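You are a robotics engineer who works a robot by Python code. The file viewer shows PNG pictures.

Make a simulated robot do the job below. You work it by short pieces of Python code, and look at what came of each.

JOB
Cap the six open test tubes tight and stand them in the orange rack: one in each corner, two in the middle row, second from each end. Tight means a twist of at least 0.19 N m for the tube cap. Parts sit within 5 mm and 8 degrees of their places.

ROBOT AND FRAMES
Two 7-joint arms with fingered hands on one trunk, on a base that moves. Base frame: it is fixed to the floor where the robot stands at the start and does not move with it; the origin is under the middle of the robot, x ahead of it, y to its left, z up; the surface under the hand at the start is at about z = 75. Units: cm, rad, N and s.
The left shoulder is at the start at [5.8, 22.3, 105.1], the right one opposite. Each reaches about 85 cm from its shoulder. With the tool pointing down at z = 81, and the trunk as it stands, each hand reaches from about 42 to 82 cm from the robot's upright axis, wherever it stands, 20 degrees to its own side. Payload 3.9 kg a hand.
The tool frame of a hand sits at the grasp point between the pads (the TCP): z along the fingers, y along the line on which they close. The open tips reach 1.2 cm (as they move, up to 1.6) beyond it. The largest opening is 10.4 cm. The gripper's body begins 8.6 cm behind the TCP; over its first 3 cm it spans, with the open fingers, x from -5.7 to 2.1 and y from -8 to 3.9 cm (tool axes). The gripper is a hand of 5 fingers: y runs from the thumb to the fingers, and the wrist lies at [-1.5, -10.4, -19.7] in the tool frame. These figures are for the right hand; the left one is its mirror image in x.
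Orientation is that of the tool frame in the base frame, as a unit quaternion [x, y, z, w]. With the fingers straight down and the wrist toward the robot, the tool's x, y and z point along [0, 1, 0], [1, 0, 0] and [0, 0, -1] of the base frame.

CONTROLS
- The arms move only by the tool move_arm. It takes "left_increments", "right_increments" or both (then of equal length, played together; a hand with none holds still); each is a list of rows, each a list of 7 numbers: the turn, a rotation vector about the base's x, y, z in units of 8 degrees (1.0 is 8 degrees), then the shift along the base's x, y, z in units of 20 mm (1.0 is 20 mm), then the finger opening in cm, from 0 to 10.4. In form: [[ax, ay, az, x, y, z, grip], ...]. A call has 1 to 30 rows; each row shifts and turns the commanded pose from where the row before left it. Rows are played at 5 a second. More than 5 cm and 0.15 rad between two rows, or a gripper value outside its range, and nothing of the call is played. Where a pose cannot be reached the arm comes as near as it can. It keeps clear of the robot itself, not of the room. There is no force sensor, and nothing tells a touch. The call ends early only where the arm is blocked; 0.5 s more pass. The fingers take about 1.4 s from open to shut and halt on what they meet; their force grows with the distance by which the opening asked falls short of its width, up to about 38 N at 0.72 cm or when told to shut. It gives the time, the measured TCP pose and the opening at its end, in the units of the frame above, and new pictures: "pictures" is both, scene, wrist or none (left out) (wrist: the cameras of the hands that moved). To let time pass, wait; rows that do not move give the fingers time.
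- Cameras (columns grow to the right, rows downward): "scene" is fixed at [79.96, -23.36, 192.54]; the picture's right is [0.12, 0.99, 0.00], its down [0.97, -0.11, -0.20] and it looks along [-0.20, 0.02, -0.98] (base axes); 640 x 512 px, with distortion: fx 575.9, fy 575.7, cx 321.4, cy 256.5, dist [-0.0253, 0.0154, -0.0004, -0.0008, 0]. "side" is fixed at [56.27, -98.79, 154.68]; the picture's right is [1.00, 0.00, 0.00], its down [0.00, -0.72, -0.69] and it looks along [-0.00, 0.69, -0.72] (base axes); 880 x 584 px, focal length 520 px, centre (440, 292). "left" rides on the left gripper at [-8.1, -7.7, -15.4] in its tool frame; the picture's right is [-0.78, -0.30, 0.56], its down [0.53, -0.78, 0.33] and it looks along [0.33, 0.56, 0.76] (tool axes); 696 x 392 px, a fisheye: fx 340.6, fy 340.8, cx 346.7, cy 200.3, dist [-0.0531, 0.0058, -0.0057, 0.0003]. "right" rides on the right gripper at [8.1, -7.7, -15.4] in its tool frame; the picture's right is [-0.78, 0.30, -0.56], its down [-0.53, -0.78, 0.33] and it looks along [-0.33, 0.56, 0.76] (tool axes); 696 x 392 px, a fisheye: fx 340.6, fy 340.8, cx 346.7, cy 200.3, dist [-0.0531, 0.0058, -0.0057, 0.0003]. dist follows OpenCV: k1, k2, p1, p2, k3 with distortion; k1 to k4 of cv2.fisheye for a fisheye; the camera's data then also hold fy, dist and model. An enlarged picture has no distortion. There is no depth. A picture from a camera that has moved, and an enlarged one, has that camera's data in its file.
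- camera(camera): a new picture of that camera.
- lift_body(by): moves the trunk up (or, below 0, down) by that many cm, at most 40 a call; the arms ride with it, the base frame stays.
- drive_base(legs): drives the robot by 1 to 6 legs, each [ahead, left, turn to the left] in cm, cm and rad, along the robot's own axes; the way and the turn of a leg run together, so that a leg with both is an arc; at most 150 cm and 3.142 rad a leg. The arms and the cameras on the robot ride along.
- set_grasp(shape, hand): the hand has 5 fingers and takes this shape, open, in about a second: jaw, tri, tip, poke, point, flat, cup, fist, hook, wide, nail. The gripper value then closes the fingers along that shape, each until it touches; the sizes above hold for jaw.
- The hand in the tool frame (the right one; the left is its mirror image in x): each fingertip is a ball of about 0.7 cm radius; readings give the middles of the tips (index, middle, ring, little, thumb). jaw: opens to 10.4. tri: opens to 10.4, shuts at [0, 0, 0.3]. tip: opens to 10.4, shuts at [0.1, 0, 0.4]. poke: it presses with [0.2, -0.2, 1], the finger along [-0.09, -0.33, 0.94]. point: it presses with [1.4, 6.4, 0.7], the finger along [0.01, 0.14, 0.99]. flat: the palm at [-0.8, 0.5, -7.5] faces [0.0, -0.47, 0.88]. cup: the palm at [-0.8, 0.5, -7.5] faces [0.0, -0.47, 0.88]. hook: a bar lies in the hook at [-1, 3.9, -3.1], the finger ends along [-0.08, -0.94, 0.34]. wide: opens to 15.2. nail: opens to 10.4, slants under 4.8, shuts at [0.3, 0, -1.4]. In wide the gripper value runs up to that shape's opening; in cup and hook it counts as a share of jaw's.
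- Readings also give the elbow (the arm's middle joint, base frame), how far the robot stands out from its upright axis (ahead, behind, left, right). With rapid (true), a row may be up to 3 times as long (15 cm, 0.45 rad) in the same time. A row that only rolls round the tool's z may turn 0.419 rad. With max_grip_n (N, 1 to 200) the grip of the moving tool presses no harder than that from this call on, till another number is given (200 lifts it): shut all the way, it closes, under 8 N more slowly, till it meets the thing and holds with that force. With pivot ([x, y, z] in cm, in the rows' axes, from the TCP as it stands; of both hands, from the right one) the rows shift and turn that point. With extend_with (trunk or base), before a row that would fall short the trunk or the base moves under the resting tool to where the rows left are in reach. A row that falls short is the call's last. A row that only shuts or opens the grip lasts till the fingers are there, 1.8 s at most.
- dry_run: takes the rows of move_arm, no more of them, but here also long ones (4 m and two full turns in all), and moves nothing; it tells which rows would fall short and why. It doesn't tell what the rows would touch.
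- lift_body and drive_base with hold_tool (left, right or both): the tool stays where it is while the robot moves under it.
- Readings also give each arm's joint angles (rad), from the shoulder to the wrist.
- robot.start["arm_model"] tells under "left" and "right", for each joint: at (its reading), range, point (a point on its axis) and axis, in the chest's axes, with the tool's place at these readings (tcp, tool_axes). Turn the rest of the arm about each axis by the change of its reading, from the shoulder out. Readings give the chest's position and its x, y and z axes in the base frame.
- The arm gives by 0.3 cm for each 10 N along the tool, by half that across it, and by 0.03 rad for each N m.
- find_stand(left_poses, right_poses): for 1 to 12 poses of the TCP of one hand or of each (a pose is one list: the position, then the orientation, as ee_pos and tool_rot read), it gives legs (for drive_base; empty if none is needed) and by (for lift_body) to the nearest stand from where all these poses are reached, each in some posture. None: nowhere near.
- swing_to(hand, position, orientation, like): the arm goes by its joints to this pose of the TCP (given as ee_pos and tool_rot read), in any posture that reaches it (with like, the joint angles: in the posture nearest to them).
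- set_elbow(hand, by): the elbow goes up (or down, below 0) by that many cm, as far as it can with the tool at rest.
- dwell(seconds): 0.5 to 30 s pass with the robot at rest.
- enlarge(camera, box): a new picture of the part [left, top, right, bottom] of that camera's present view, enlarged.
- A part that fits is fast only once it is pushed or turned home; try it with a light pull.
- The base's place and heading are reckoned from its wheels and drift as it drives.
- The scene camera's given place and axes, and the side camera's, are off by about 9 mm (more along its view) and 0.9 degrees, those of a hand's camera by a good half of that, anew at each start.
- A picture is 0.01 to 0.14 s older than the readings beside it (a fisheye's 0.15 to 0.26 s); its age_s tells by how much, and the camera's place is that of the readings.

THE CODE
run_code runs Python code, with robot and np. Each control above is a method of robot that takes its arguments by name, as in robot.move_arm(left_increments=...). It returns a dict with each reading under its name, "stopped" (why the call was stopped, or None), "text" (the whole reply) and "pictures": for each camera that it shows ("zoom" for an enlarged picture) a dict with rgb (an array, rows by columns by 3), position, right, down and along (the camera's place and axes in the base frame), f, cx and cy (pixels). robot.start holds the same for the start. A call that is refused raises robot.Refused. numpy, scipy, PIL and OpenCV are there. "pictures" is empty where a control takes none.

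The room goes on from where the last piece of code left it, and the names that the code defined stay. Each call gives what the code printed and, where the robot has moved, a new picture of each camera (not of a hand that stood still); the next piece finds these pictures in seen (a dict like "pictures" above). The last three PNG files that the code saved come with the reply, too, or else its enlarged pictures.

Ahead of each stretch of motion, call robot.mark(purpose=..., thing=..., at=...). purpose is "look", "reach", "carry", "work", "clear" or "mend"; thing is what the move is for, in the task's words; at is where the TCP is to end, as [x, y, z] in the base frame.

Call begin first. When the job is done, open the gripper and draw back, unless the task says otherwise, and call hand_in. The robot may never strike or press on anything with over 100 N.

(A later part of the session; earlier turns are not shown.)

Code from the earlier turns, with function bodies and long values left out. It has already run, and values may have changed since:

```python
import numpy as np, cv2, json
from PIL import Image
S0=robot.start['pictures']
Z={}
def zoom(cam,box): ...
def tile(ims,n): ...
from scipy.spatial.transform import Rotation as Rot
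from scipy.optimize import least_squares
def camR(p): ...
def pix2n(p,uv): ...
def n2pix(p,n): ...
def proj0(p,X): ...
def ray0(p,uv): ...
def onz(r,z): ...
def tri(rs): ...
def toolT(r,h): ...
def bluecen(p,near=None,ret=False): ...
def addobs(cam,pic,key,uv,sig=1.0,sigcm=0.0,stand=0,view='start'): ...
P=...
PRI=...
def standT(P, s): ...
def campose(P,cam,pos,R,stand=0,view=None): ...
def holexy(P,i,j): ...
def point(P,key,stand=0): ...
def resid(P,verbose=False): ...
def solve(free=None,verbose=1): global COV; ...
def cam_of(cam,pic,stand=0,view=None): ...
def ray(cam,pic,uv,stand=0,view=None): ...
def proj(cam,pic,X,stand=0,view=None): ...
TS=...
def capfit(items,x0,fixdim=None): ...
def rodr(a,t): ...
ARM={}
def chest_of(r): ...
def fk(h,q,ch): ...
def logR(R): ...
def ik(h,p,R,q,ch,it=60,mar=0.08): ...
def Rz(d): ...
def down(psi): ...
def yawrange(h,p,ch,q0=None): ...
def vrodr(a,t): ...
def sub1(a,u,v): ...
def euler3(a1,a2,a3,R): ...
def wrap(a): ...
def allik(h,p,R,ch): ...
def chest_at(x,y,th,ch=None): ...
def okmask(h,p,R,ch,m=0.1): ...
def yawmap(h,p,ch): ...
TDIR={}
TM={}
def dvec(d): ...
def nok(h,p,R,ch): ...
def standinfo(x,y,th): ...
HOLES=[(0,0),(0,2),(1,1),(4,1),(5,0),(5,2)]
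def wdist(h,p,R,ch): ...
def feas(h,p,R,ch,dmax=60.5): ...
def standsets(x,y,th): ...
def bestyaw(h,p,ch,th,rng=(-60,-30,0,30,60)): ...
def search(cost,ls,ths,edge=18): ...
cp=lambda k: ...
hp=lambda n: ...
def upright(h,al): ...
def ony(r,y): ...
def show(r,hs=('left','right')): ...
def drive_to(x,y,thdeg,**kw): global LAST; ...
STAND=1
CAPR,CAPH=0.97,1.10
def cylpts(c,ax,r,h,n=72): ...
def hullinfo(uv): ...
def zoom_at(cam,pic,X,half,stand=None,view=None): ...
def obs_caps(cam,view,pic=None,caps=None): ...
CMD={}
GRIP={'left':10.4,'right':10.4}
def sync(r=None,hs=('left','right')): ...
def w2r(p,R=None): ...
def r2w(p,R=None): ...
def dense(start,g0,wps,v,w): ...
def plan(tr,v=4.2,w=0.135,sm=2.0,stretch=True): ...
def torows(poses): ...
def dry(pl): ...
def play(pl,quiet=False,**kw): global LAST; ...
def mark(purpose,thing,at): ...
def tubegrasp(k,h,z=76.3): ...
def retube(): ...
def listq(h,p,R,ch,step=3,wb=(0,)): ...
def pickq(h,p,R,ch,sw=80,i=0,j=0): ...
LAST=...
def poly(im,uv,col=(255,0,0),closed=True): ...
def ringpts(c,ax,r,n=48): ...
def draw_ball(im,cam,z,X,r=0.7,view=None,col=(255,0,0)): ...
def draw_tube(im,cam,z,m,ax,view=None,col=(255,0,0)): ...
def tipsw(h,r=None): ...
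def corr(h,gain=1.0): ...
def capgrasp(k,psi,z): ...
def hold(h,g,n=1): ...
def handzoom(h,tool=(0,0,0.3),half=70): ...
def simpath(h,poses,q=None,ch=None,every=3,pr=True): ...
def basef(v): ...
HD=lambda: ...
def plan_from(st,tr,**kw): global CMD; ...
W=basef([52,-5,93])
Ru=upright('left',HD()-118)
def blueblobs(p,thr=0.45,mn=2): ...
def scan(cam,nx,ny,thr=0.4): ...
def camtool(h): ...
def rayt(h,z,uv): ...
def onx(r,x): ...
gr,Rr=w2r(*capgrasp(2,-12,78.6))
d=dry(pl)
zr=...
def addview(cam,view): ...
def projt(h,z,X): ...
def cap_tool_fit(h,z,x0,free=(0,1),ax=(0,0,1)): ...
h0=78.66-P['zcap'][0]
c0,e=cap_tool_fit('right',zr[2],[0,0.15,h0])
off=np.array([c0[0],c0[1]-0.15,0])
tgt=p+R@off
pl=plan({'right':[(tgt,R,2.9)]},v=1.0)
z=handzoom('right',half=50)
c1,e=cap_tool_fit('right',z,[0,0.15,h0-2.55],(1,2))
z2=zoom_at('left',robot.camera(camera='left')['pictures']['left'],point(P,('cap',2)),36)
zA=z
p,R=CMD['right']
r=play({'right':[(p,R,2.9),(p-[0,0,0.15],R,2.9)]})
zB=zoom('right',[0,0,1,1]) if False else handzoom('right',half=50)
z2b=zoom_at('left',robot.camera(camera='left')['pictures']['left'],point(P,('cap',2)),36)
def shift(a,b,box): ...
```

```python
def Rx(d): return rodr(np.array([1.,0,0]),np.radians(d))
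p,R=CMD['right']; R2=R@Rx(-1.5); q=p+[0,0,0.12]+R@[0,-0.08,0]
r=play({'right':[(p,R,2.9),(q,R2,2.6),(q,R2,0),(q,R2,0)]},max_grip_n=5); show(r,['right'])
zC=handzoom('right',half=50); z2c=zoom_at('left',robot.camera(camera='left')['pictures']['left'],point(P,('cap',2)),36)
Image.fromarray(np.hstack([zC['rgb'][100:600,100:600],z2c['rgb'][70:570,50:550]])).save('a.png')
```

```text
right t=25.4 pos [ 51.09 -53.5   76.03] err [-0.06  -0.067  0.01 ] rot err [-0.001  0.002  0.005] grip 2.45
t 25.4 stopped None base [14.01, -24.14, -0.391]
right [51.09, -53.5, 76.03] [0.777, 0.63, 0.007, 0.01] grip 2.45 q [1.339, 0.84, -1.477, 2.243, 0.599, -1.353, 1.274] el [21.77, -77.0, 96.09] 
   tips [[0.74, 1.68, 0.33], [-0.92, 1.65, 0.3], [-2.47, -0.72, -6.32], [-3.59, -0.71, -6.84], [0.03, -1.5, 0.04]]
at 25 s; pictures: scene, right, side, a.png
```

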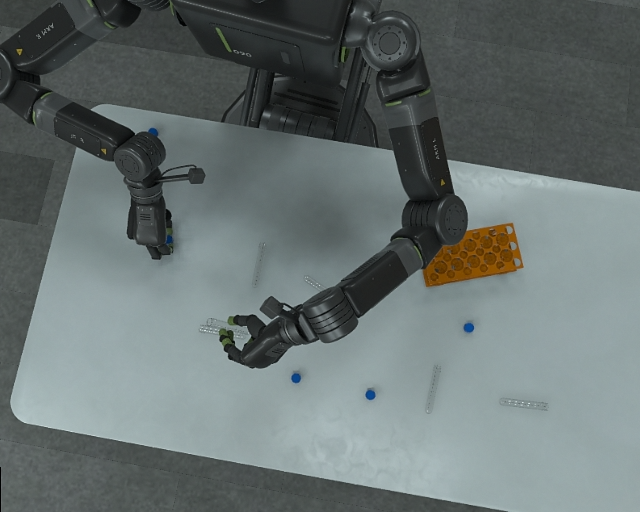

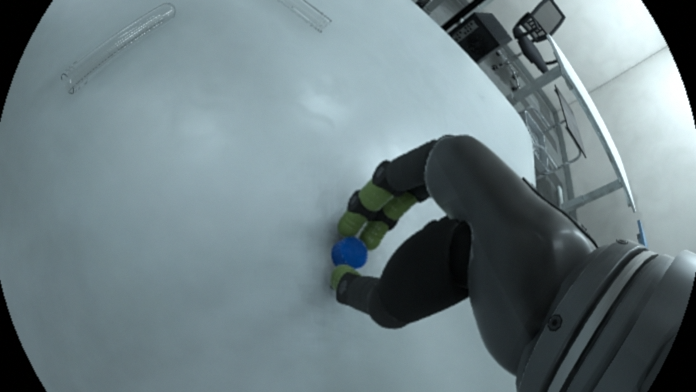

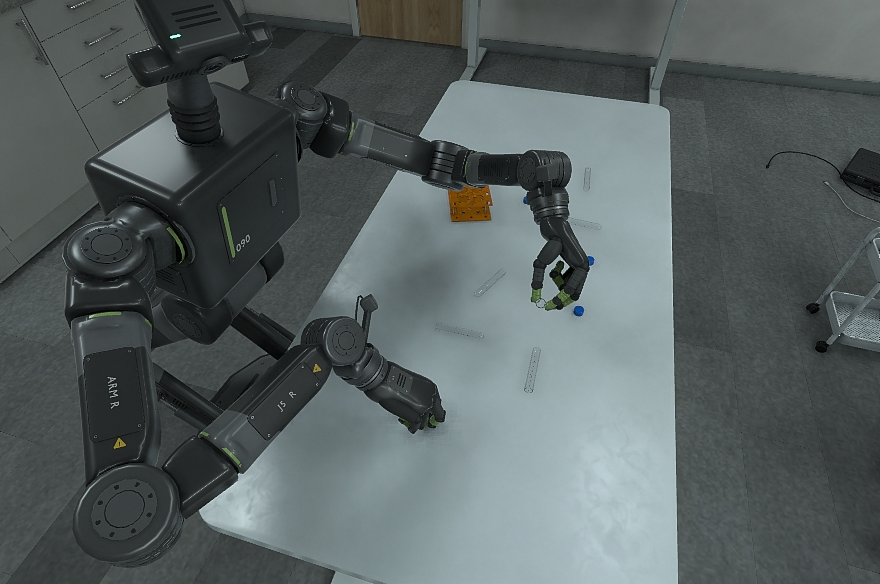

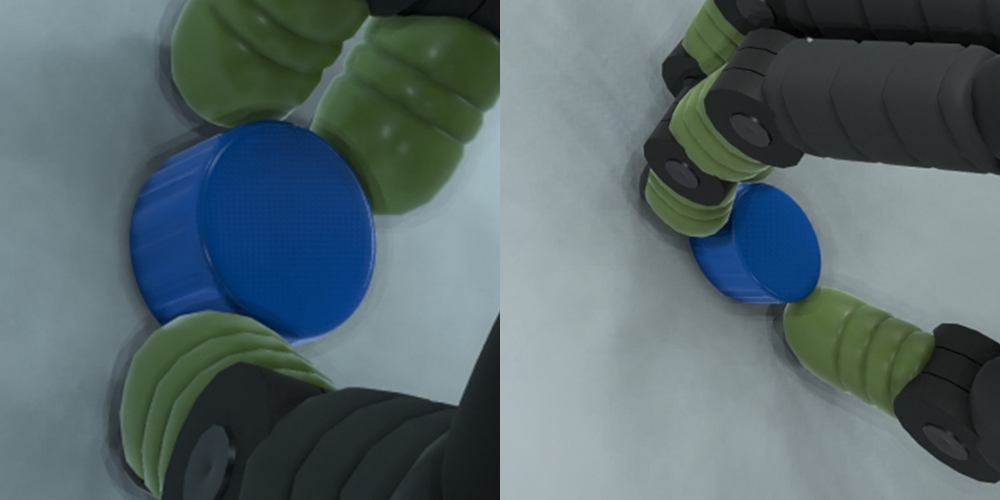

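```python
rr=robot.camera(camera='right'); print({k:v for k,v in rr.items() if k in('time','right_grip_width','right_fingertips','right_ee_pos')})
p,R=CMD['right']; mark('carry','cap',W+[0,0,6])
r=play({'right':[(p,R,0),(p+[0,0,0.1],R,0),(p+[0,0,0.35],R,0),(p+[0,0,0.8],R,0)]}); show(r,['right'])
zD=handzoom('right',half=50); z2d=zoom_at('left',robot.camera(camera='left')['pictures']['left'],point(P,('cap',2)),36)
print(shift(zC,zD,(240,260,400,400)))
Image.fromarray(np.hstack([zD['rgb'][100:600,100:600],z2d['rgb'][70:570,50:550]])).save('a.png')
```

```text
{}
right t=26.5 pos [ 51.01 -53.54  76.82] err [-0.14  -0.107  0.   ] rot err [-0.003  0.001  0.003] grip 1.81
t 26.5 stopped None base [14.01, -24.14, -0.389]
right [51.01, -53.54, 76.82] [0.777, 0.629, 0.007, 0.011] grip 1.81 q [1.351, 0.841, -1.466, 2.251, 0.618, -1.365, 1.271] el [21.9, -77.32, 96.59] 
   tips [[0.81, 1.6, 0.4], [-0.93, 1.5, 0.31], [-2.49, -0.47, -6.38], [-3.61, -0.67, -6.92], [0.0, -1.47, 0.2]]
(array([-10.2,   7.7], dtype=float32), 0.835)
at 27 s; pictures: scene, right, side, a.png
```

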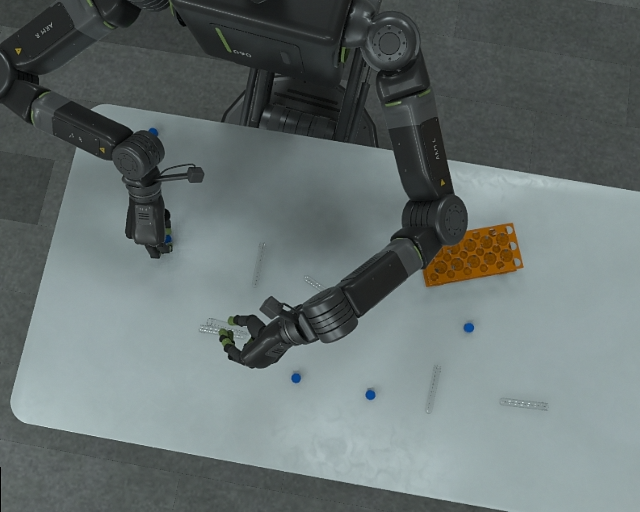

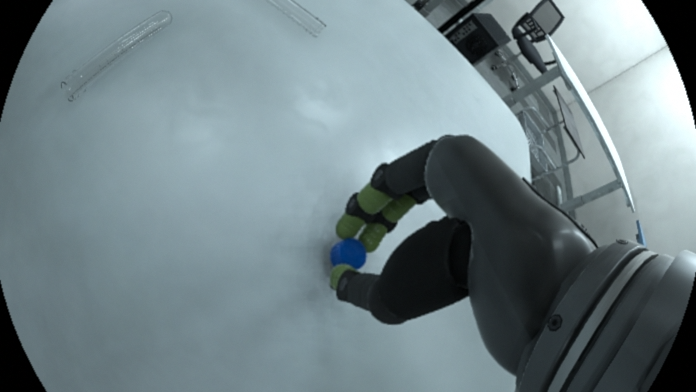

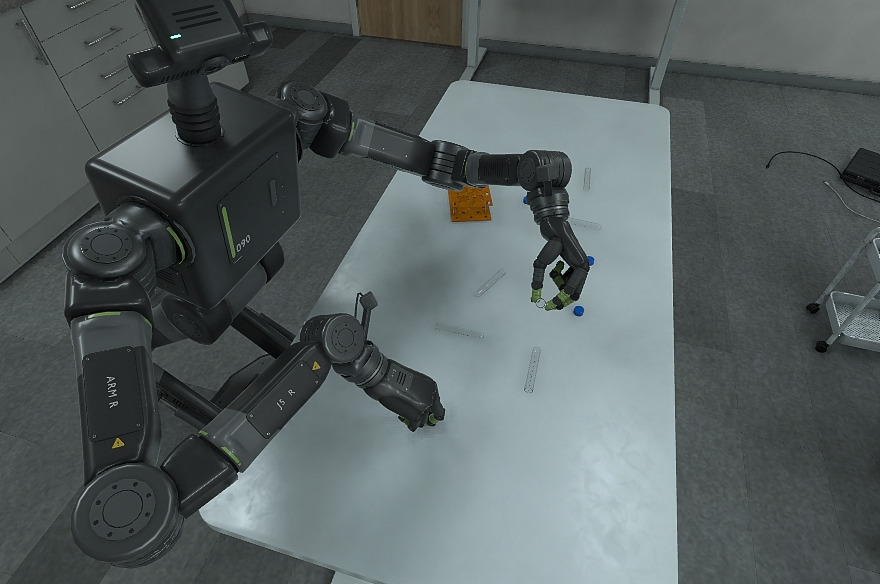

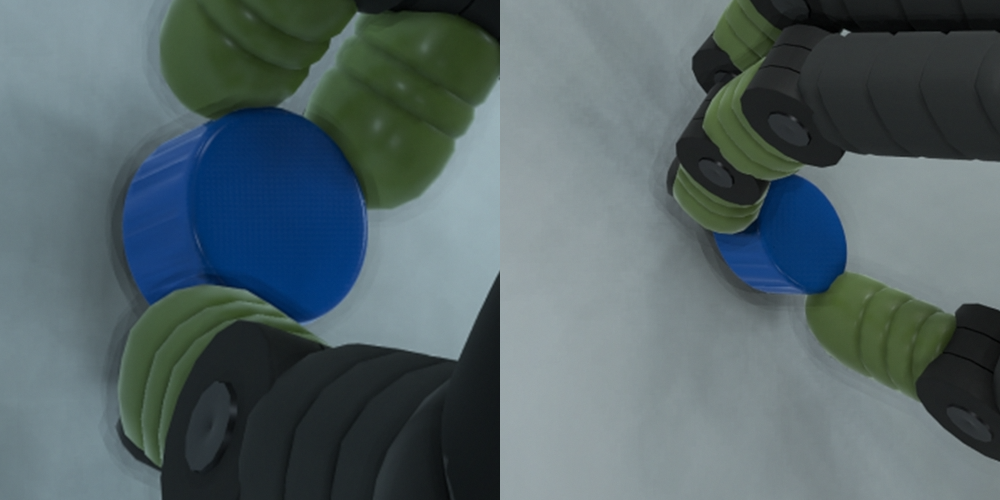

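```python
def capcontour(z,near):
    im=z['rgb'].astype(float); b=(im[...,2]-im[...,0])/np.maximum(im[...,2],1)
    m=((b>0.45)&(im[...,2]>35)&(im[...,2]>im[...,1]+8)).astype(np.uint8); m=cv2.morphologyEx(m,cv2.MORPH_CLOSE,np.ones((3,3)))
    n,lab,st,ce=cv2.connectedComponentsWithStats(m); ok=[i for i in range(1,n) if st[i,4]>120 and np.linalg.norm(ce[i]-near)<220]
    if not ok: return None
    i=min(ok,key=lambda i:np.linalg.norm(ce[i]-near)-0.5*np.sqrt(st[i,4]))
    c=max(cv2.findContours((lab==i).astype(np.uint8),cv2.RETR_EXTERNAL,cv2.CHAIN_APPROX_NONE)[0],key=len)[:,0]
    occ=(((im[...,1]>im[...,2]+10)&(im[...,1]>im[...,0]))|(im.max(-1)<42)).astype(np.uint8); occ=cv2.dilate(occ,np.ones((11,11)))
    c=c[::3]; return c.astype(float),occ[c[:,1],c[:,0]]==0
def capmodel(c,ax):
    ax=ax/np.linalg.norm(ax) # ax points to the closed top
    return np.vstack([ringpts(c-ax*CAPH/2,ax,CAPR-0.01,48),ringpts(c+ax*(CAPH/2-0.07),ax,CAPR,48),ringpts(c+ax*CAPH/2,ax,CAPR-0.06,48)])
DIRS=np.c_[np.cos(np.arange(90)*np.pi/45),np.sin(np.arange(90)*np.pi/45)]
def sdist(uv,pts): return (pts@DIRS.T-(uv@DIRS.T).max(0)).max(1)
def fit_cap(h,items,c0=(0,0.1,0.55),pri=(0.1,0.25,0.3),other=0.08,r=None,draw=None):
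    """items: (cam,pic). Cap in the tool frame of hand h. returns centre, axis (to top)"""
    p,R=r2w(*toolT(LAST if r is None else r,h)); data=[]
    def pr(cam,z,X): return projt(h,z,X) if cam==h else proj(cam,z,p+X@R.T,STAND)
    for cam,z in items:
        cc=capcontour(z,pr(cam,z,np.array([c0],float))[0])
        if cc is not None:
            u=pr(cam,z,ringpts(np.array(c0,float),[0,0,1],1.0)); data.append((cam,z,cc[0],cc[1],np.ptp(u,axis=0).max()/2))
    def un(x): a=np.array([x[3],x[4],-1]); return x[:3],a/np.linalg.norm(a)
    def f(x):
        c,a=un(x); M=capmodel(c,a); o=[(c-c0)/np.array(pri),x[3:5]/0.3]
        for i,(cam,z,pts,fr,sc) in enumerate(data):
            s=x[5+2*i:7+2*i]; d=sdist(pr(cam,z,M)+s*sc,pts)+0.5
            o+=[np.where(fr,d,np.maximum(d,0))/2.0,s/(0.002 if cam==h else other)]
        return np.concatenate(o)
    res=least_squares(f,np.r_[c0,0,0,np.zeros(2*len(data))],loss='soft_l1',f_scale=1.0); c,a=un(res.x); sd=np.sqrt(np.diag(np.linalg.inv(res.jac.T@res.jac)))
    print('cap centre',c,'+-',sd[:3],'tilt deg (x,y)',np.degrees(res.x[3:5]).round(1),'+-',np.degrees(sd[3:5]).round(1),'shifts',res.x[5:],'cost %.1f'%res.cost)
    ims=[]
    for i,(cam,z,pts,fr,sc) in enumerate(data):
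        im=z['rgb'].copy(); s=res.x[5+2*i:7+2*i]*sc
        poly(im,pr(cam,z,ringpts(c+a*(CAPH/2-0.02),a,CAPR-0.03))+s); poly(im,pr(cam,z,ringpts(c-a*CAPH/2,a,CAPR))+s,(255,255,0))
        u=np.clip(pr(cam,z,c[None])[0].astype(int),200,[im.shape[1]-200,im.shape[0]-200]); ims.append(im[u[1]-200:u[1]+200,u[0]-200:u[0]+200])
    return c,a,ims
_=fit_cap('right',[('right',zB)])
_=fit_cap('right',[('right',zC)])
_=fit_cap('right',[('right',Z['g1right'])])
c,a,ims=fit_cap('right',[('right',zD),('left',z2d)]); Image.fromarray(np.hstack(ims)).save('a.png')
_=fit_cap('right',[('right',zD)])
```

```text
cap centre [ 0.027 -0.027  0.34 ] +- [0.01  0.01  0.019] tilt deg (x,y) [ 0.5 -0.2] +- [0.6 0.6] shifts [ 0. -0.] cost 11.7
cap centre [0.041 0.087 0.287] +- [0.014 0.015 0.028] tilt deg (x,y) [ 1.6 -1.4] +- [0.8 1.1] shifts [-0. -0.] cost 6.3
cap centre [-0.04  -0.188  0.462] +- [0.028 0.026 0.054] tilt deg (x,y) [ 1.5 -1.2] +- [1.7 2.7] shifts [0. 0.] cost 2.3
cap centre [0.045 0.029 0.375] +- [0.013 0.014 0.024] tilt deg (x,y) [ 2.4 -1.3] +- [0.6 0.8] shifts [-0.     0.    -0.191 -0.128] cost 13.1
cap centre [0.042 0.034 0.385] +- [0.014 0.015 0.028] tilt deg (x,y) [ 2.9 -2.6] +- [0.6 1.4] shifts [-0. -0.] cost 4.4
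at 27 s; pictures: a.png
```

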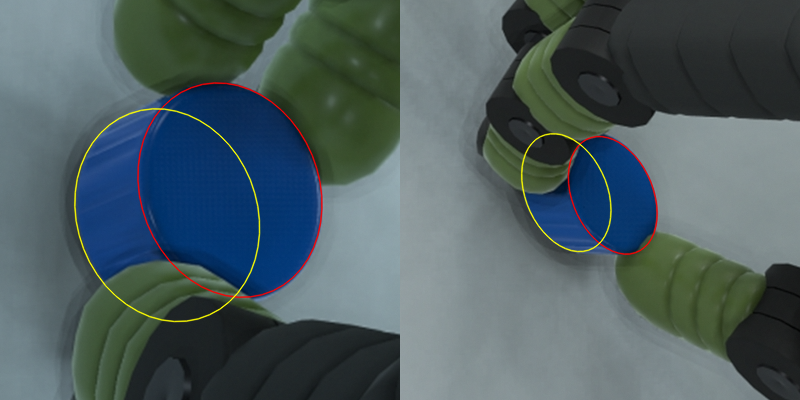

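```python
CAPR,CAPH=0.982,1.115
ch=chest_of(LAST)
qa=np.array(LAST['left_joint angles']); qb=pickq('left',W,Ru,ch,70); print(qb)
for s in np.linspace(0,1,6):
    p,R,ps,_=fk('left',qa+(qb-qa)*s,ch); print(round(s,1),p.round(1),'mouth',(p+R@[-4.3,0,0.7]).round(1),'elbow',ps[3].round(0))
p,R=CMD['right']; sb=W+[0,0,7.5]+Rz(HD())@[0,-6,0]
pl=plan({'right':[(p+[0,0,3],None,None,1.5),((p+sb)/2+[0,-1,1],down(HD()+55),None),(sb,down(HD()+105),None)]},v=3.5)
simpath('right',pl['right'],every=5); d=dry(pl)
if 'short' not in d['text']:
    mark('carry','cap',sb); r=play(pl); show(r,['right'])
    z=handzoom('right',half=50); c,a,ims=fit_cap('right',[('right',z)]); Image.fromarray(np.hstack(ims)).save('a.png')
    if r['right_grip_width']>1.4:
        mark('carry','test tube',W)
        LAST=robot.swing_to(hand='left',position=[float(v) for v in W],orientation=[float(v) for v in Rot.from_matrix(Ru).as_quat()],like=[float(v) for v in qb]); CMD['left']=(W.copy(),Ru.copy()); show(LAST)
```

```text
[ 1.182  0.591 -1.164  1.535  2.605 -0.574  0.094]
0.0 [ 72.3 -39.8  90.1] mouth [ 71.1 -42.9  92.9] elbow [57.  0. 90.]
0.2 [ 67.5 -42.7  90.7] mouth [ 65.9 -45.2  93.9] elbow [57. -0. 90.]
0.4 [ 63.7 -44.8  91.6] mouth [ 62.  -46.5  95.3] elbow [57. -0. 90.]
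0.6 [ 61.1 -46.3  92.6] mouth [ 59.7 -47.4  96.6] elbow [57. -0. 91.]
0.8 [ 60.  -47.5  93.2] mouth [ 59.  -48.2  97.4] elbow [57. -0. 91.]
1.0 [ 60.2 -48.6  93. ] mouth [ 59.7 -49.   97.3] elbow [57. -0. 91.]
right 0 [ 1.35  0.84 -1.47  2.24  0.62 -1.36  1.27] el [ 22. -77.  96.] err 0.000 dq 0.01
right 5 [ 1.52  0.91 -1.38  2.18  1.01 -1.18  0.81] el [ 21. -78. 101.] err 0.000 dq 0.19
right 10 [ 1.67  0.84 -1.26  1.83  1.71 -1.2  -0.2 ] el [ 23. -78. 104.] err 0.000 dq 0.18
right 15 [ 1.79  0.56 -1.16  1.34  2.05 -1.62 -0.9 ] el [ 31. -73. 107.] err 0.000 dq 0.10
right 16 [ 1.79  0.54 -1.16  1.31  2.06 -1.65 -0.93] el [ 32. -73. 108.] err 0.000 dq 0.04
rows 16 | every row is in reach
right fingertips at the last pose, as now bent (base frame): [[57.3, -52.6, 100.1], [59.0, -52.8, 100.2], [60.3, -55.0, 106.9], [61.4, -55.3, 107.4], [57.7, -55.6, 100.3]]
right t=30.2 pos [ 57.88 -54.18 100.5 ] err [-0.024 -0.048 -0.   ] rot err [-0.002  0.002  0.005] grip 1.65
t 30.2 stopped None base [14.01, -24.14, -0.391]
right [57.88, -54.18, 100.5] [0.061, 0.998, -0.001, -0.001] grip 1.65 q [1.81, 0.545, -1.161, 1.311, 2.07, -1.658, -0.927] el [31.34, -72.76, 107.77] 
   tips [[0.88, 1.43, 0.4], [-0.75, 1.51, 0.41], [-2.49, -0.47, -6.38], [-3.61, -0.67, -6.92], [0.17, -1.33, 0.21]]
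cap centre [-0.061  0.125  0.694] +- [0.013 0.014 0.027] tilt deg (x,y) [ 1.4 -0.6] +- [0.9 1.4] shifts [0. 0.] cost 2.7
t 34.2 stopped None base [14.01, -24.14, -0.389]
left [60.13, -48.52, 92.86] [-0.665, -0.239, 0.667, -0.238] grip 0.0 q [1.827, 0.548, -2.149, 1.546, 0.892, 0.688, 2.225] el [60.75, -2.71, 106.63] 
   tips [[-1.06, 0.0, 0.29], [1.14, -0.62, -0.13], [2.46, -0.46, -6.48], [3.66, -0.66, -7.01], [-0.01, 0.68, -0.21]]
right [57.84, -54.21, 100.45] [0.062, 0.998, -0.001, -0.002] grip 1.51 q [1.801, 0.545, -1.166, 1.311, 2.068, -1.655, -0.929] el [31.7, -72.83, 107.86] 
   tips [[0.88, 1.43, 0.4], [-0.75, 1.51, 0.41], [-2.49, -0.47, -6.38], [-3.61, -0.67, -6.92], [0.21, -1.4, 0.3]]
at 34 s; pictures: scene, right, left, side, a.png
```

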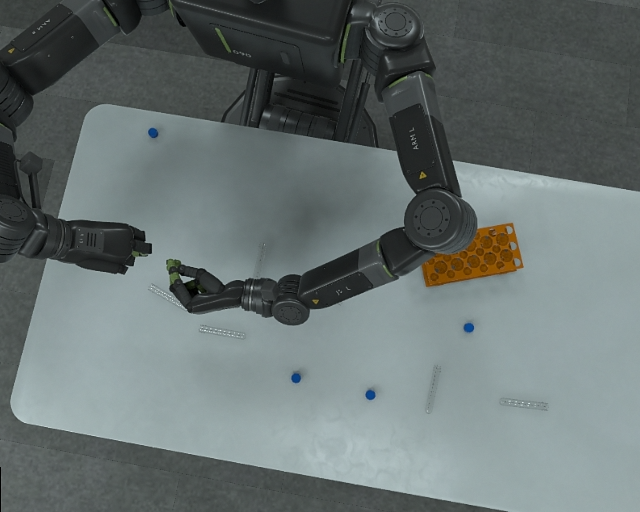

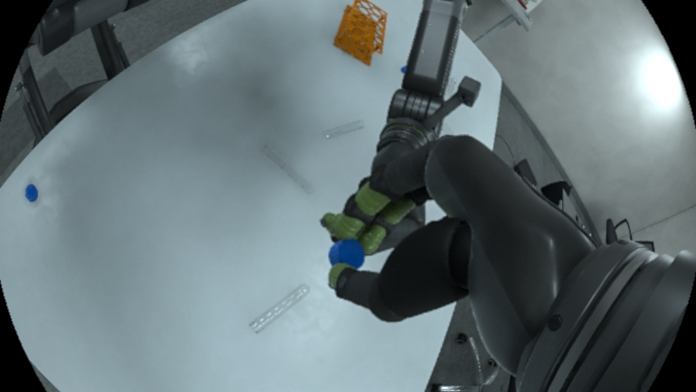

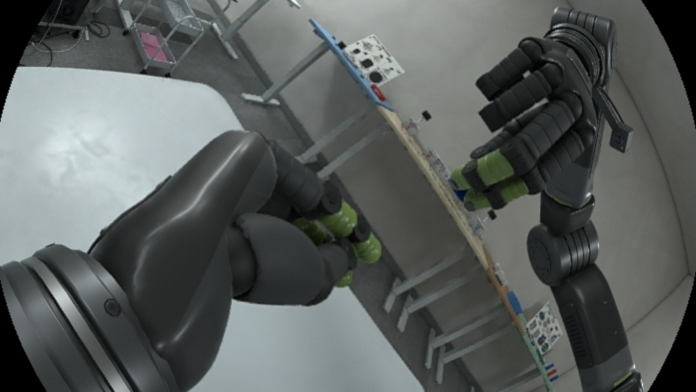

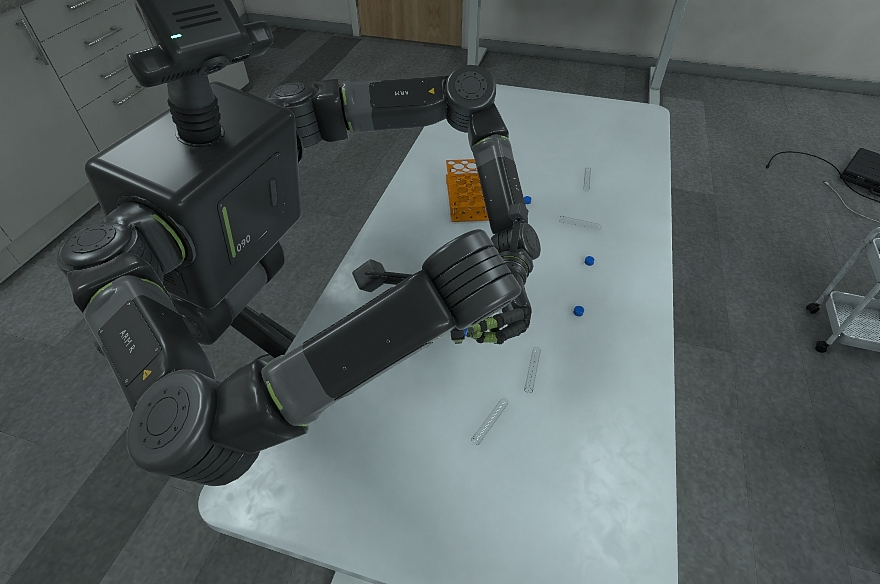

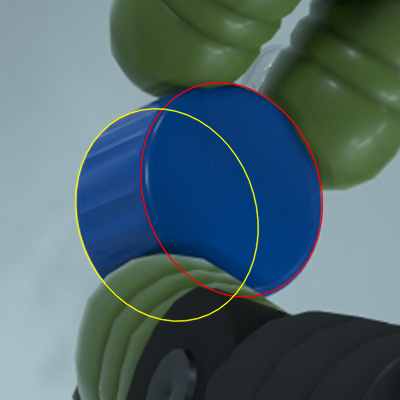

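```python
zE=z; zF=handzoom('right',half=50); c,a,ims=fit_cap('right',[('right',zF)]); _=fit_cap('right',[('right',zD)]); _=fit_cap('right',[('right',zC)])
pr_,Rr_=r2w(*toolT(LAST,'right'))
zG=zoom_at('left',seen['left'],pr_,40); zS=zoom_at('side',S0['side'],pr_,24)
def warp_to(a,b):
    M=np.array([[b['f']/a['f'],0,b['cx']-a['cx']*b['f']/a['f']],[0,b['f']/a['f'],b['cy']-a['cy']*b['f']/a['f']]])
    return cv2.warpAffine(b['rgb'],M,a['rgb'].shape[1::-1],flags=cv2.INTER_LINEAR|cv2.WARP_INVERSE_MAP)
Image.fromarray(np.hstack([warp_to(zD,q)[60:600,140:600] for q in(zD,zE,zF)])).save('a.png')
Image.fromarray(np.hstack([zG['rgb'][56:640],zS['rgb']])).save('b.png')
Z['tD_side2']=zoom('side',[435,386,543,458]); Z['tD_scene2']=zoom('scene',[125,262,215,334])
Image.fromarray(np.hstack([Z['tD_side2']['rgb'][36:548,120:760],Z['tD_scene2']['rgb']])).save('c.png')
```

```text
cap centre [-0.018  0.124  0.67 ] +- [0.019 0.017 0.035] tilt deg (x,y) [ 2.5 -4.1] +- [1.3 1.8] shifts [0. 0.] cost 2.3
cap centre [-0.063  0.141  0.589] +- [0.013 0.014 0.025] tilt deg (x,y) [ 2.9 -2.5] +- [1.  1.5] shifts [0. 0.] cost 4.2
cap centre [-0.065  0.195  0.49 ] +- [0.015 0.015 0.029] tilt deg (x,y) [ 1.5 -1.3] +- [0.8 1.1] shifts [0. 0.] cost 6.1
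at 34 s; pictures: a.png, b.png, c.png
```

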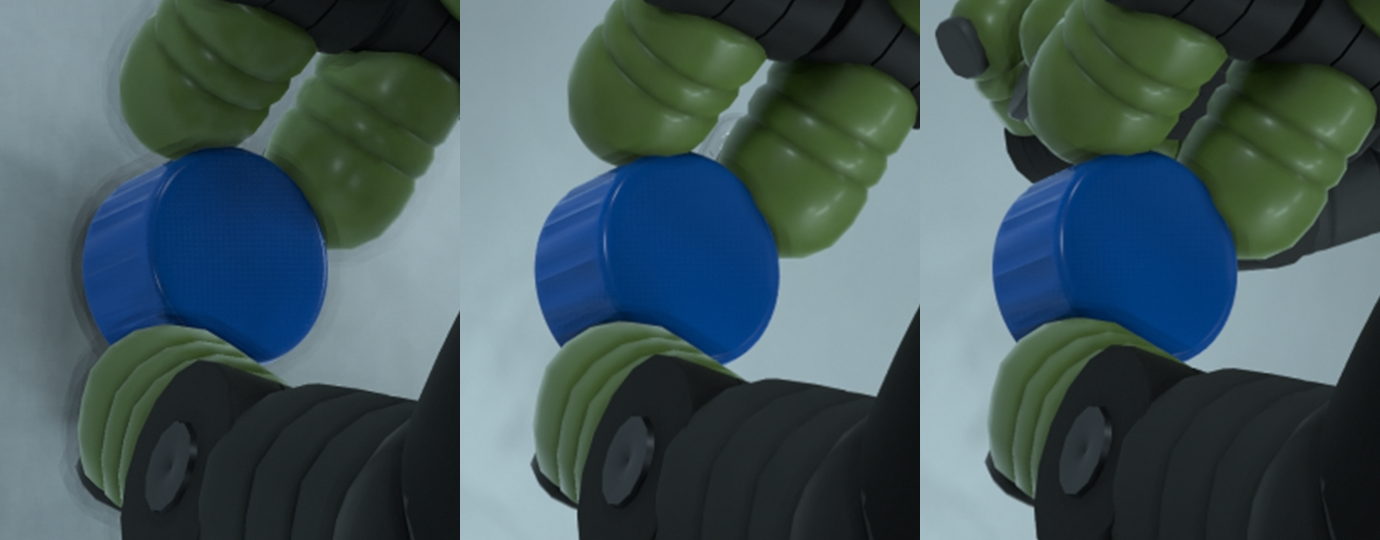

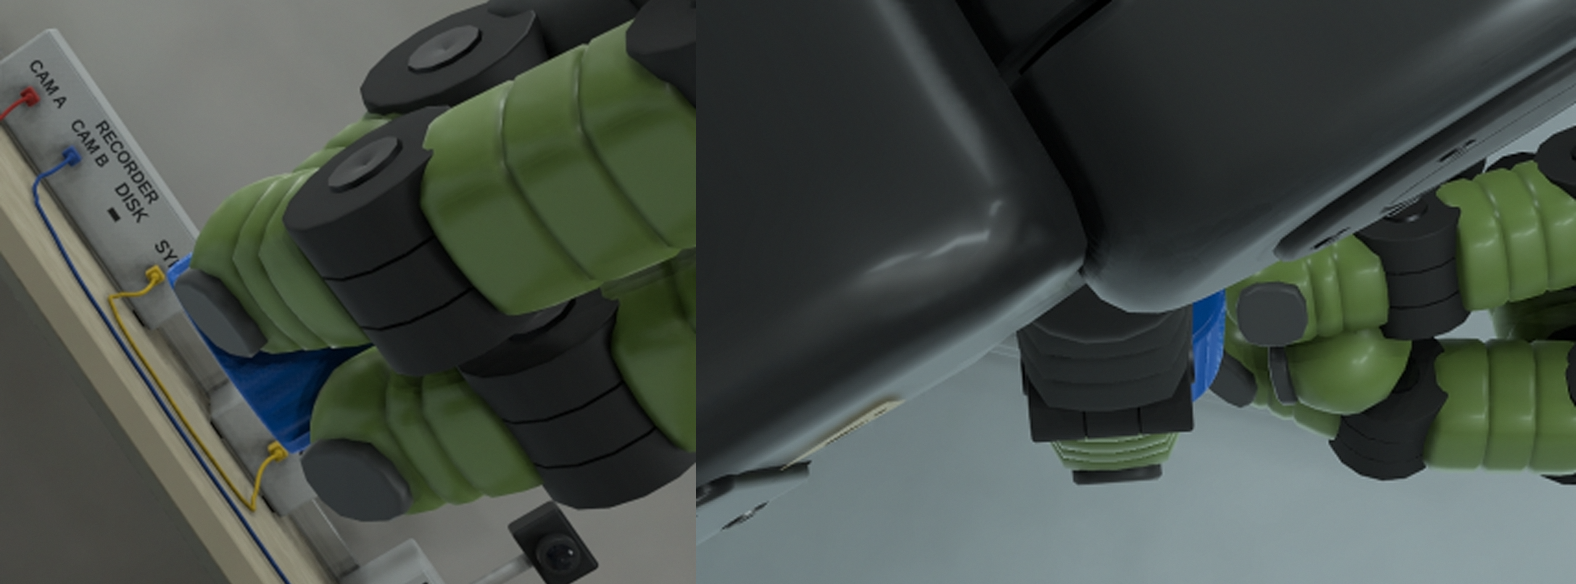

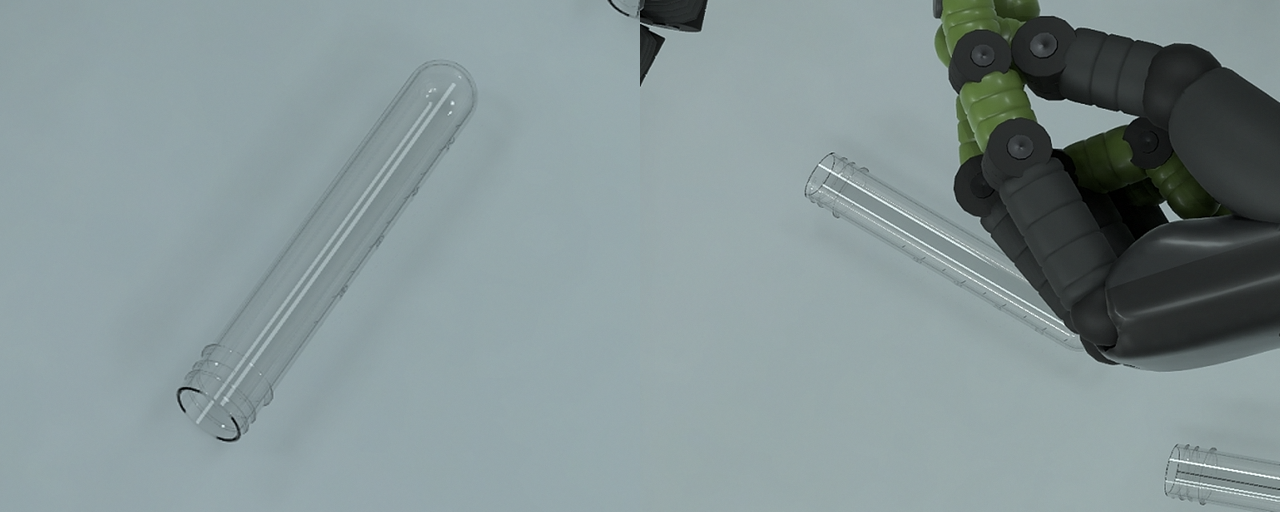

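```python
import glob,os
fs=sorted(glob.glob('*.png')); print([f for f in fs if f[0].isdigit() and 'zoom' not in f])
```

```text
[]
at 34 s; pictures: none, as the robot has not moved
```

```python
qf=np.array(LAST['left_joint angles']); print(LAST['text'][:300])
for s in np.linspace(0,1,11):
    p,R,ps,_=fk('left',qa+(qf-qa)*s,ch); m=p+R@[-4.3,-0.2,0.7]
    print(round(s,1),'tcp',p.round(1),'mouth',m.round(1),'bottom',(p+R@[5.4,-.4,.6]).round(1),'toolz',R[:,2].round(2),'mouth in right tool',((m-CMD['right'][0])@CMD['right'][1]).round(1))
zz=75.03+0.79
m=onz(ray('scene',Z['tD_scene2'],(820-640,175)),zz); m2=onz(ray('side',Z['tD_side2'],(209+120,414+36)),zz); b2=onz(ray('side',Z['tD_side2'],(443+120,94+36)),zz)
print(m,m2,b2,np.linalg.norm(m2-b2)); v=m2-b2; print(np.degrees(np.arctan2(v[1],v[0])))
```

```text
time: 34.2
left_ee_pos: [60.13, -48.52, 92.86]
left_tool_rot: [-0.665, -0.239, 0.667, -0.238]
left_grip_width: 0.0
left_shape: tri
left_fingertips: [[-1.06, 0.0, 0.29], [1.14, -0.62, -0.13], [2.46, -0.46, -6.48], [3.66, -0.66, -7.01], [-0.01, 0.68, -0.21]]
left_joint angles: [1.827, 0.548, -2.149, 1
0.0 tcp [ 72.3 -39.8  90.1] mouth [ 70.9 -42.8  92.9] bottom [ 72.7 -36.6  85.7] toolz [-0.47 -0.62 -0.63] mouth in right tool [-11.5  12.9   7.6]
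0.1 tcp [ 72.8 -43.7  91. ] mouth [ 71.6 -46.6  94. ] bottom [ 73.2 -40.8  86.4] toolz [-0.41 -0.69 -0.6 ] mouth in right tool [-12.6   9.2   6.5]
0.2 tcp [ 72.9 -47.   92. ] mouth [ 71.7 -49.7  95.2] bottom [ 73.2 -44.5  87.2] toolz [-0.36 -0.76 -0.55] mouth in right tool [-13.1   6.1   5.3]
0.3 tcp [ 72.4 -49.8  92.9] mouth [ 71.2 -52.2  96.3] bottom [ 72.8 -47.8  87.9] toolz [-0.33 -0.81 -0.48] mouth in right tool [-12.9   3.6   4.2]
0.4 tcp [ 71.3 -52.   93.7] mouth [ 70.1 -54.1  97.3] bottom [ 71.8 -50.4  88.5] toolz [-0.33 -0.85 -0.4 ] mouth in right tool [-12.1   1.6   3.2]
0.5 tcp [ 69.8 -53.5  94.3] mouth [ 68.6 -55.1  98.1] bottom [ 70.3 -52.4  88.9] toolz [-0.37 -0.87 -0.32] mouth in right tool [-10.7   0.4   2.4]
0.6 tcp [ 68.  -54.2  94.5] mouth [ 66.7 -55.4  98.5] bottom [ 68.4 -53.5  89.1] toolz [-0.42 -0.87 -0.25] mouth in right tool [-8.9 -0.2  2. ]
0.7 tcp [ 65.9 -54.   94.5] mouth [ 64.6 -54.9  98.5] bottom [ 66.2 -53.8  89. ] toolz [-0.5  -0.85 -0.18] mouth in right tool [-6.8  0.1  2. ]
0.8 tcp [ 63.8 -53.   94.2] mouth [ 62.6 -53.6  98.3] bottom [ 63.8 -53.1  88.7] toolz [-0.59 -0.8  -0.11] mouth in right tool [-4.6  1.1  2.2]
0.9 tcp [ 61.7 -51.1  93.6] mouth [ 60.8 -51.5  97.9] bottom [ 61.4 -51.3  88.2] toolz [-0.69 -0.73 -0.05] mouth in right tool [-2.5  3.   2.6]
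1.0 tcp [ 59.9 -48.4  93.1] mouth [ 59.3 -48.7  97.4] bottom [ 59.2 -48.5  87.7] toolz [-0.77 -0.64  0.  ] mouth in right tool [-0.7  5.6  3.1]
[ 61.098 -57.768  75.82 ] [ 61.117 -57.731  75.82 ] [ 66.38  -50.388  75.82 ] 9.034143472418195
-125.62980537947392
at 34 s; pictures: none, as the robot has not moved
```

```python
ZT=75.02; ZG=76.17
HIST=[]
def seg(a,b,ra,rb,n): return [np.r_[np.array(a)*(1-s)+np.array(b)*s,ra*(1-s)+rb*s] for s in np.linspace(0,1,n)]
def handsph(h,g):
    y=max(g,1.3)/2+0.7; S=[]
    for x,x2,o in((0.9,1.4,1.9),(-0.9,-0.9,2.7)):
        S+=seg((x,y,0.4),((x+x2)/2,y+o*0.5,-1.2),.75,.8,3)+seg(((x+x2)/2,y+o*0.5,-1.2),(x2,y+o-0.25*(y-1.4),-3.3),.8,.95,3)+seg((x2,y+o-0.25*(y-1.4),-3.3),(x2,3,-7.8),.95,1.1,5)
    S+=seg((0,-y,0.25),(0,-y-1.2,-1.7),.85,.95,3)+seg((0,-y-1.2,-1.7),(0,-4.6,-5.5),.95,1.4,4)+seg((0,-4.6,-5.5),(0,-5.5,-10),1.6,2.3,3)
    S+=[np.array(s) for s in((-2.8,1.6,-4.2,1.3),(-4.4,0.8,-5.0,1.3),(-2.6,-0.3,-5.2,1.3),(-3.7,-0.5,-6,1.2),(-3,2.6,-7,1.4),(-4.6,1.8,-7.8,1.3))]
    S+=seg((0.1,2,-9),(0,-6,-15),2.1,2.3,5)+seg((-3.6,1.5,-9.5),(-3,-6,-15),2.1,2.3,5)+seg((-1.5,-6,-14),(-1.5,-10.4,-19.7),3.8,5.6,3)
    S+=[np.array((8.6,-8.6,-16.6,2.8))]+seg((8,-9,-17),(1,-7,-15),1.4,1.4,4)
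    S=np.array(S,float)
    if h=='left': S[:,0]*=-1
    return S
TABLE=np.array([(15.5,-70),(88,-90),(134,70),(61.5,90)])
def ontable(xy,m=0):
    return np.array([cv2.pointPolygonTest(TABLE.astype(np.float32),(float(a),float(b)),True)>-mm for (a,b),mm in zip(xy,np.broadcast_to(m,len(xy)))])
FILLED=[]
def body(h,p,R,g,el,sh,load=None):
    S=handsph(h,g)
    if load is not None: S=np.vstack([S,np.array(seg(load[0],load[1],1,1,8))])
    B=np.c_[p+S[:,:3]@R.T,S[:,3]]; w=p+R@[-1.5 if h=='right' else 1.5,-10.45,-19.7]
    A=np.array(seg(w,el,4.5,5.5,7)+[np.r_[el,6.8]]+seg(el,sh,5.5,5.5,6))
    return B,A
def rackdist(S):
    x,y,a=P['rack']; u=np.array([np.cos(a),np.sin(a)]); v=np.array([u[1],-u[0]]); d=S[:,:2]-[x,y]
    q=np.maximum(np.c_[np.abs(d@u)-9.8,np.abs(d@v)-4.8,S[:,2]-79.9],0); dm=np.linalg.norm(q,axis=1)-S[:,3]
    for n in FILLED: dm=np.minimum(dm,np.hypot(np.maximum(np.linalg.norm(S[:,:2]-holexy(P,*HOLES[n]),axis=1)-1.0,0),np.maximum(S[:,2]-85.5,0))-S[:,3])
    return dm.min()
def check(pl,loads={},ch=None,q={},st=None):
    ch=chest_of(LAST) if ch is None else ch; n=len(next(iter(pl.values()))); Bs={}; st=CMD if st is None else st
    for h in('left','right'):
        ps=pl.get(h,[(st[h][0],st[h][1],GRIP[h])]*n); L=simpath(h,ps,q.get(h),ch,pr=False); sh=ch[0]+ch[1]@ARM[h]['pt'][1]
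        Bs[h]=[body(h,p,R,g,l[1],sh,loads.get(h)) for (p,R,g),l in zip(ps,L)]
        if h in pl:
            tz=[min([99]+list((a[:,2]-a[:,3]-ZT)[ontable(a[:,:2],a[:,3])])) for b,a in Bs[h]]; hz=[(b[:,2]-b[:,3]-ZT).min() for b,a in Bs[h]]
            rk=[rackdist(np.vstack(x)) for x in Bs[h]]; A=ARM[h]; mg=[np.minimum(l[0]-A['lo'],A['hi']-l[0]) for l in L]; mg=np.array(mg)
            print('%s: arm-table %.1f hand-table %.1f rack %.1f(row %d) joint margin %.2f(j%d) maxdq %.2f ikerr %.3f end q %s elbow %s'%(h,min(tz),min(hz),min(rk),np.argmin(rk),mg.min(),mg.min(0).argmin()+1,max(l[3] for l in L[1:]),max(l[2] for l in L),L[-1][0].round(2),L[-1][1].round(0)))
    dd=[]
    for l,r in zip(Bs['left'],Bs['right']):
        a=np.vstack(l);b=np.vstack(r); dd.append((np.linalg.norm(a[:,None,:3]-b[None,:,:3],axis=2)-a[:,None,3]-b[None,:,3]).min())
    print('left-right clearance',np.round(dd,1)); return Bs
TM['D']=m2; TDIR['D']=-125.63; GD=4.0
def retube():
    for k in 'ABCEF':
        zz=ZT+0.79
        m=onz(ray('scene',Z['t'+k+'_scene'],TS[k][0]),zz); b=onz(ray('scene',Z['t'+k+'_scene'],TS[k][1]),zz)
        v=m-b; TDIR[k]=np.degrees(np.arctan2(v[1],v[0])); TM[k]=m
PRI['zcap']=(ZT+CAPH/2,[0.04]); solve(verbose=0); retube()
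gl,Rl=w2r(*tubegrasp('D','left',79.0)); pL,RL=CMD['left']; pR,RR=CMD['right']
rest=np.array([39.5,-62.5,ZG+0.05]); Rrest=down(HD()+95)@Rx(-1.5)
pl=plan({'right':[(pR+[-9,-5,-3],None,None),(rest+[0,0,4],Rrest,None),(rest,Rrest,None,2.5)],
         'left':[(pL+[2,2,0],None,1.0,2),(gl+[0,0,5],Rl,3.4),(gl,Rl,3.2)]},stretch=False)
_=check(pl); d=dry(pl)
```

```text
cost 27.65127036393602 n 352
left: arm-table 12.0 hand-table 2.8 rack 18.6(row 2) joint margin 0.06(j3) maxdq 1.46 ikerr 0.084 end q [ 2.25 -0.24 -2.51  1.45  1.48 -0.53  1.63] elbow [ 51. -25. 119.]
right: arm-table 16.1 hand-table 0.1 rack 53.5(row 0) joint margin 0.36(j6) maxdq 0.12 ikerr 0.000 end q [ 1.2   1.28 -1.25  1.96  1.98 -1.12 -1.18] elbow [  8. -80. 100.]
left-right clearance [ 5.6  6.1  8.6 12.2 14.3 15.1 15.9 17.1 18.5 19.  18.7 18.4 18.  17.6 15.3 12.   9.7  9. ]
rows 17 | left hand would fall short: row 12, 13, 14, 15 (row 12: joint 3, 7 at its end (1 is at the shoulder); short by 0.9 cm and 0.157 rad; another posture of the arm reaches the last pose; with extend_with the robot looks for a place from which the rows are in reach)
left fingertips at the last pose, as now bent (base frame): [[62.6, -55.3, 78.7], [63.3, -53.2, 79.1], [64.3, -52.2, 85.5], [64.8, -51.1, 86.0], [63.7, -54.9, 79.2]]
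right fingertips at the last pose, as now bent (base frame): [[39.1, -60.9, 75.9], [40.7, -61.4, 75.9], [41.7, -63.9, 82.6], [42.7, -64.4, 83.1], [39.0, -63.9, 75.9]]
at 34 s; pictures: scene, side
```

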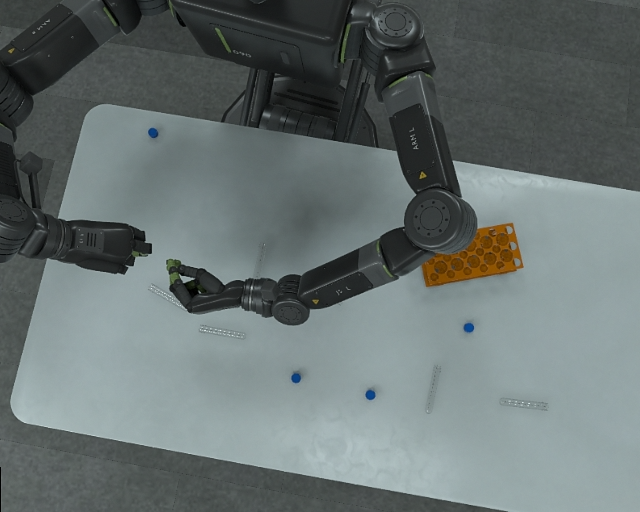

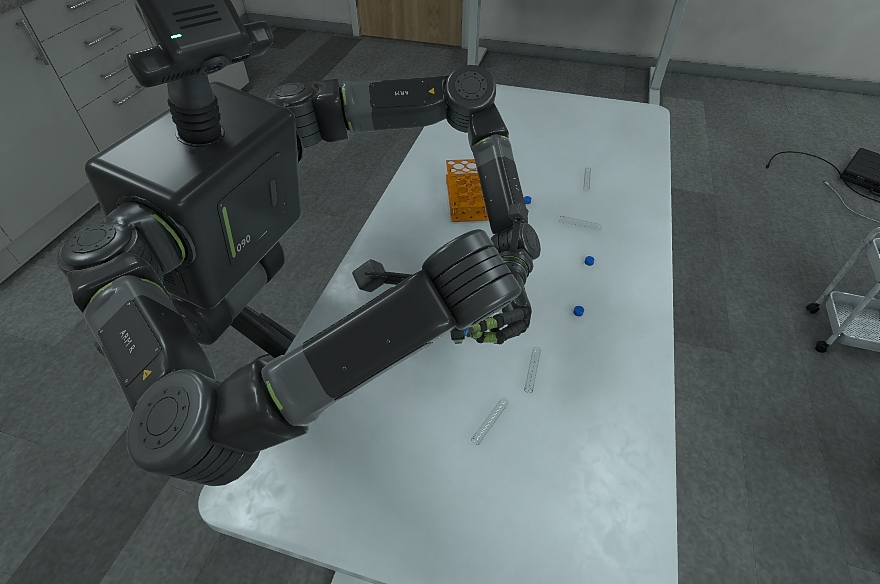

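```python
ch=chest_of(LAST); qa=np.array(LAST['left_joint angles'])
def jwps(h,qa,qb,pa,pb,ch,n=6,g=None):
    """waypoints whose orientation follows the joint-linear path; position offset blended to hit the given ends"""
    e0=pa-fk(h,qa,ch)[0]; e1=pb-fk(h,qb,ch)[0]; out=[]
    for s in np.arange(1,n+1)/n:
        p,R,_,_=fk(h,qa+(qb-qa)*s,ch); out.append((p+e0*(1-s)+e1*s,R,None if g is None else g[0]+(g[1]-g[0])*s))
    return out
for sw in(80,100,115):
    qb=pickq('left',gl+[0,0,4],Rl,ch,sw); print('sw',sw,qb.round(2))
    w=jwps('left',qa,qb,pL,gl+[0,0,4],ch,g=(0,3.4)); print([x[0].round(0) for x in w])
    pl=plan({'right':[(pR+[-9,-5,-3],None,None),(rest+[0,0,4],Rrest,None),(rest,Rrest,None,2.5)],'left':[(pL,None,None,1)]+w[:-1]+[(gl+[0,0,4],Rl,3.4),(gl,Rl,3.2)]},stretch=False)
    _=check(pl); print(robot.dry_run(left_increments=torows(pl['left']))['text'].split('\n')[0])
Image.fromarray(np.zeros((8,8,3),np.uint8)).save('n.png')
```

```text
sw 80 [ 1.53  0.1  -1.37  1.47  0.77 -1.42  1.1 ]
[array([ 61., -54.,  90.]), array([ 62., -57.,  87.]), array([ 63., -59.,  85.]), array([ 64., -59.,  84.]), array([ 64., -58.,  83.]), array([ 63., -55.,  83.])]
left: arm-table 12.0 hand-table 2.8 rack 18.5(row 7) joint margin 0.40(j2) maxdq 0.17 ikerr 0.000 end q [ 1.98  0.   -2.1   1.45  1.17 -0.9   1.48] elbow [ 57. -20. 112.]
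right: arm-table 16.1 hand-table 0.1 rack 53.5(row 0) joint margin 0.36(j6) maxdq 0.12 ikerr 0.000 end q [ 1.2   1.28 -1.25  1.96  1.98 -1.12 -1.18] elbow [  8. -80. 100.]
left-right clearance [ 5.6  5.9  7.4  9.9 11.5 12.1 12.4 13.7 15.2 15.9 16.  15.8 14.7 13.6 12.5 10.7  9.2  9. ]
left hand would fall short: row 14 (row 14: the arm would meet the other arm; short by 1.4 cm and 0.122 rad; another posture of the arm reaches the last pose; with extend_with the robot looks for a place from which the rows are in reach)
sw 100 [ 1.76  0.11 -1.67  1.47  0.98 -1.23  1.26]
[array([ 61., -53.,  90.]), array([ 63., -56.,  87.]), array([ 64., -58.,  85.]), array([ 64., -58.,  84.]), array([ 64., -57.,  83.]), array([ 63., -55.,  83.])]
left: arm-table 12.0 hand-table 2.8 rack 18.8(row 0) joint margin 0.27(j3) maxdq 0.16 ikerr 0.000 end q [ 2.12 -0.1  -2.3   1.45  1.31 -0.73  1.56] elbow [ 55. -22. 116.]
right: arm-table 16.1 hand-table 0.1 rack 53.5(row 0) joint margin 0.36(j6) maxdq 0.12 ikerr 0.000 end q [ 1.2   1.28 -1.25  1.96  1.98 -1.12 -1.18] elbow [  8. -80. 100.]
left-right clearance [ 5.6  5.9  7.4 10.2 11.9 12.6 13.2 14.6 16.1 16.8 16.8 16.7 15.3 13.9 12.4 10.3  9.1  9. ]
left hand would fall short: row 14 (row 14: the arm would meet the other arm; short by 1.1 cm and 0.105 rad; another posture of the arm reaches the last pose; with extend_with the robot looks for a place from which the rows are in reach)
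sw 115 [ 1.92  0.08 -1.88  1.47  1.13 -1.08  1.36]
[array([ 61., -53.,  90.]), array([ 63., -56.,  88.]), array([ 64., -58.,  86.]), array([ 64., -58.,  84.]), array([ 64., -57.,  83.]), array([ 63., -55.,  83.])]
left: arm-table 12.0 hand-table 2.8 rack 18.8(row 0) joint margin 0.09(j3) maxdq 0.15 ikerr 0.000 end q [ 2.23 -0.21 -2.47  1.45  1.45 -0.56  1.62] elbow [ 52. -25. 119.]
right: arm-table 16.1 hand-table 0.1 rack 53.5(row 0) joint margin 0.36(j6) maxdq 0.12 ikerr 0.000 end q [ 1.2   1.28 -1.25  1.96  1.98 -1.12 -1.18] elbow [  8. -80. 100.]
left-right clearance [ 5.6  5.9  7.4 10.2 11.9 12.6 13.2 14.6 16.  16.7 16.7 16.7 15.6 14.1 12.3 10.1  9.1  9. ]
left hand would fall short: row 14 (row 14: the arm would meet the other arm; short by 1.0 cm and 0.105 rad; another posture of the arm reaches the last pose; with extend_with the robot looks for a place from which the rows are in reach)
at 34 s; pictures: scene, side, n.png
```

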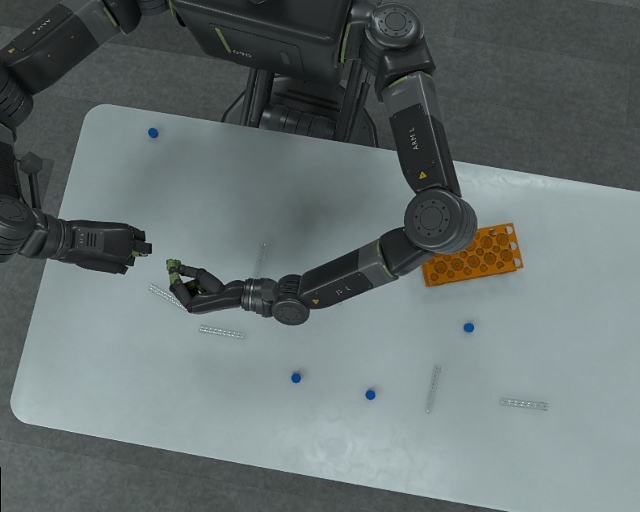

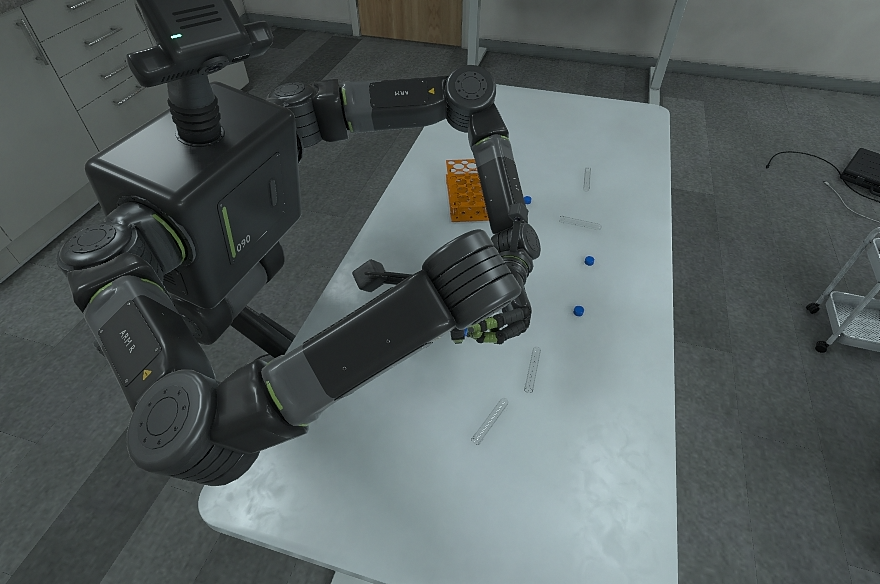

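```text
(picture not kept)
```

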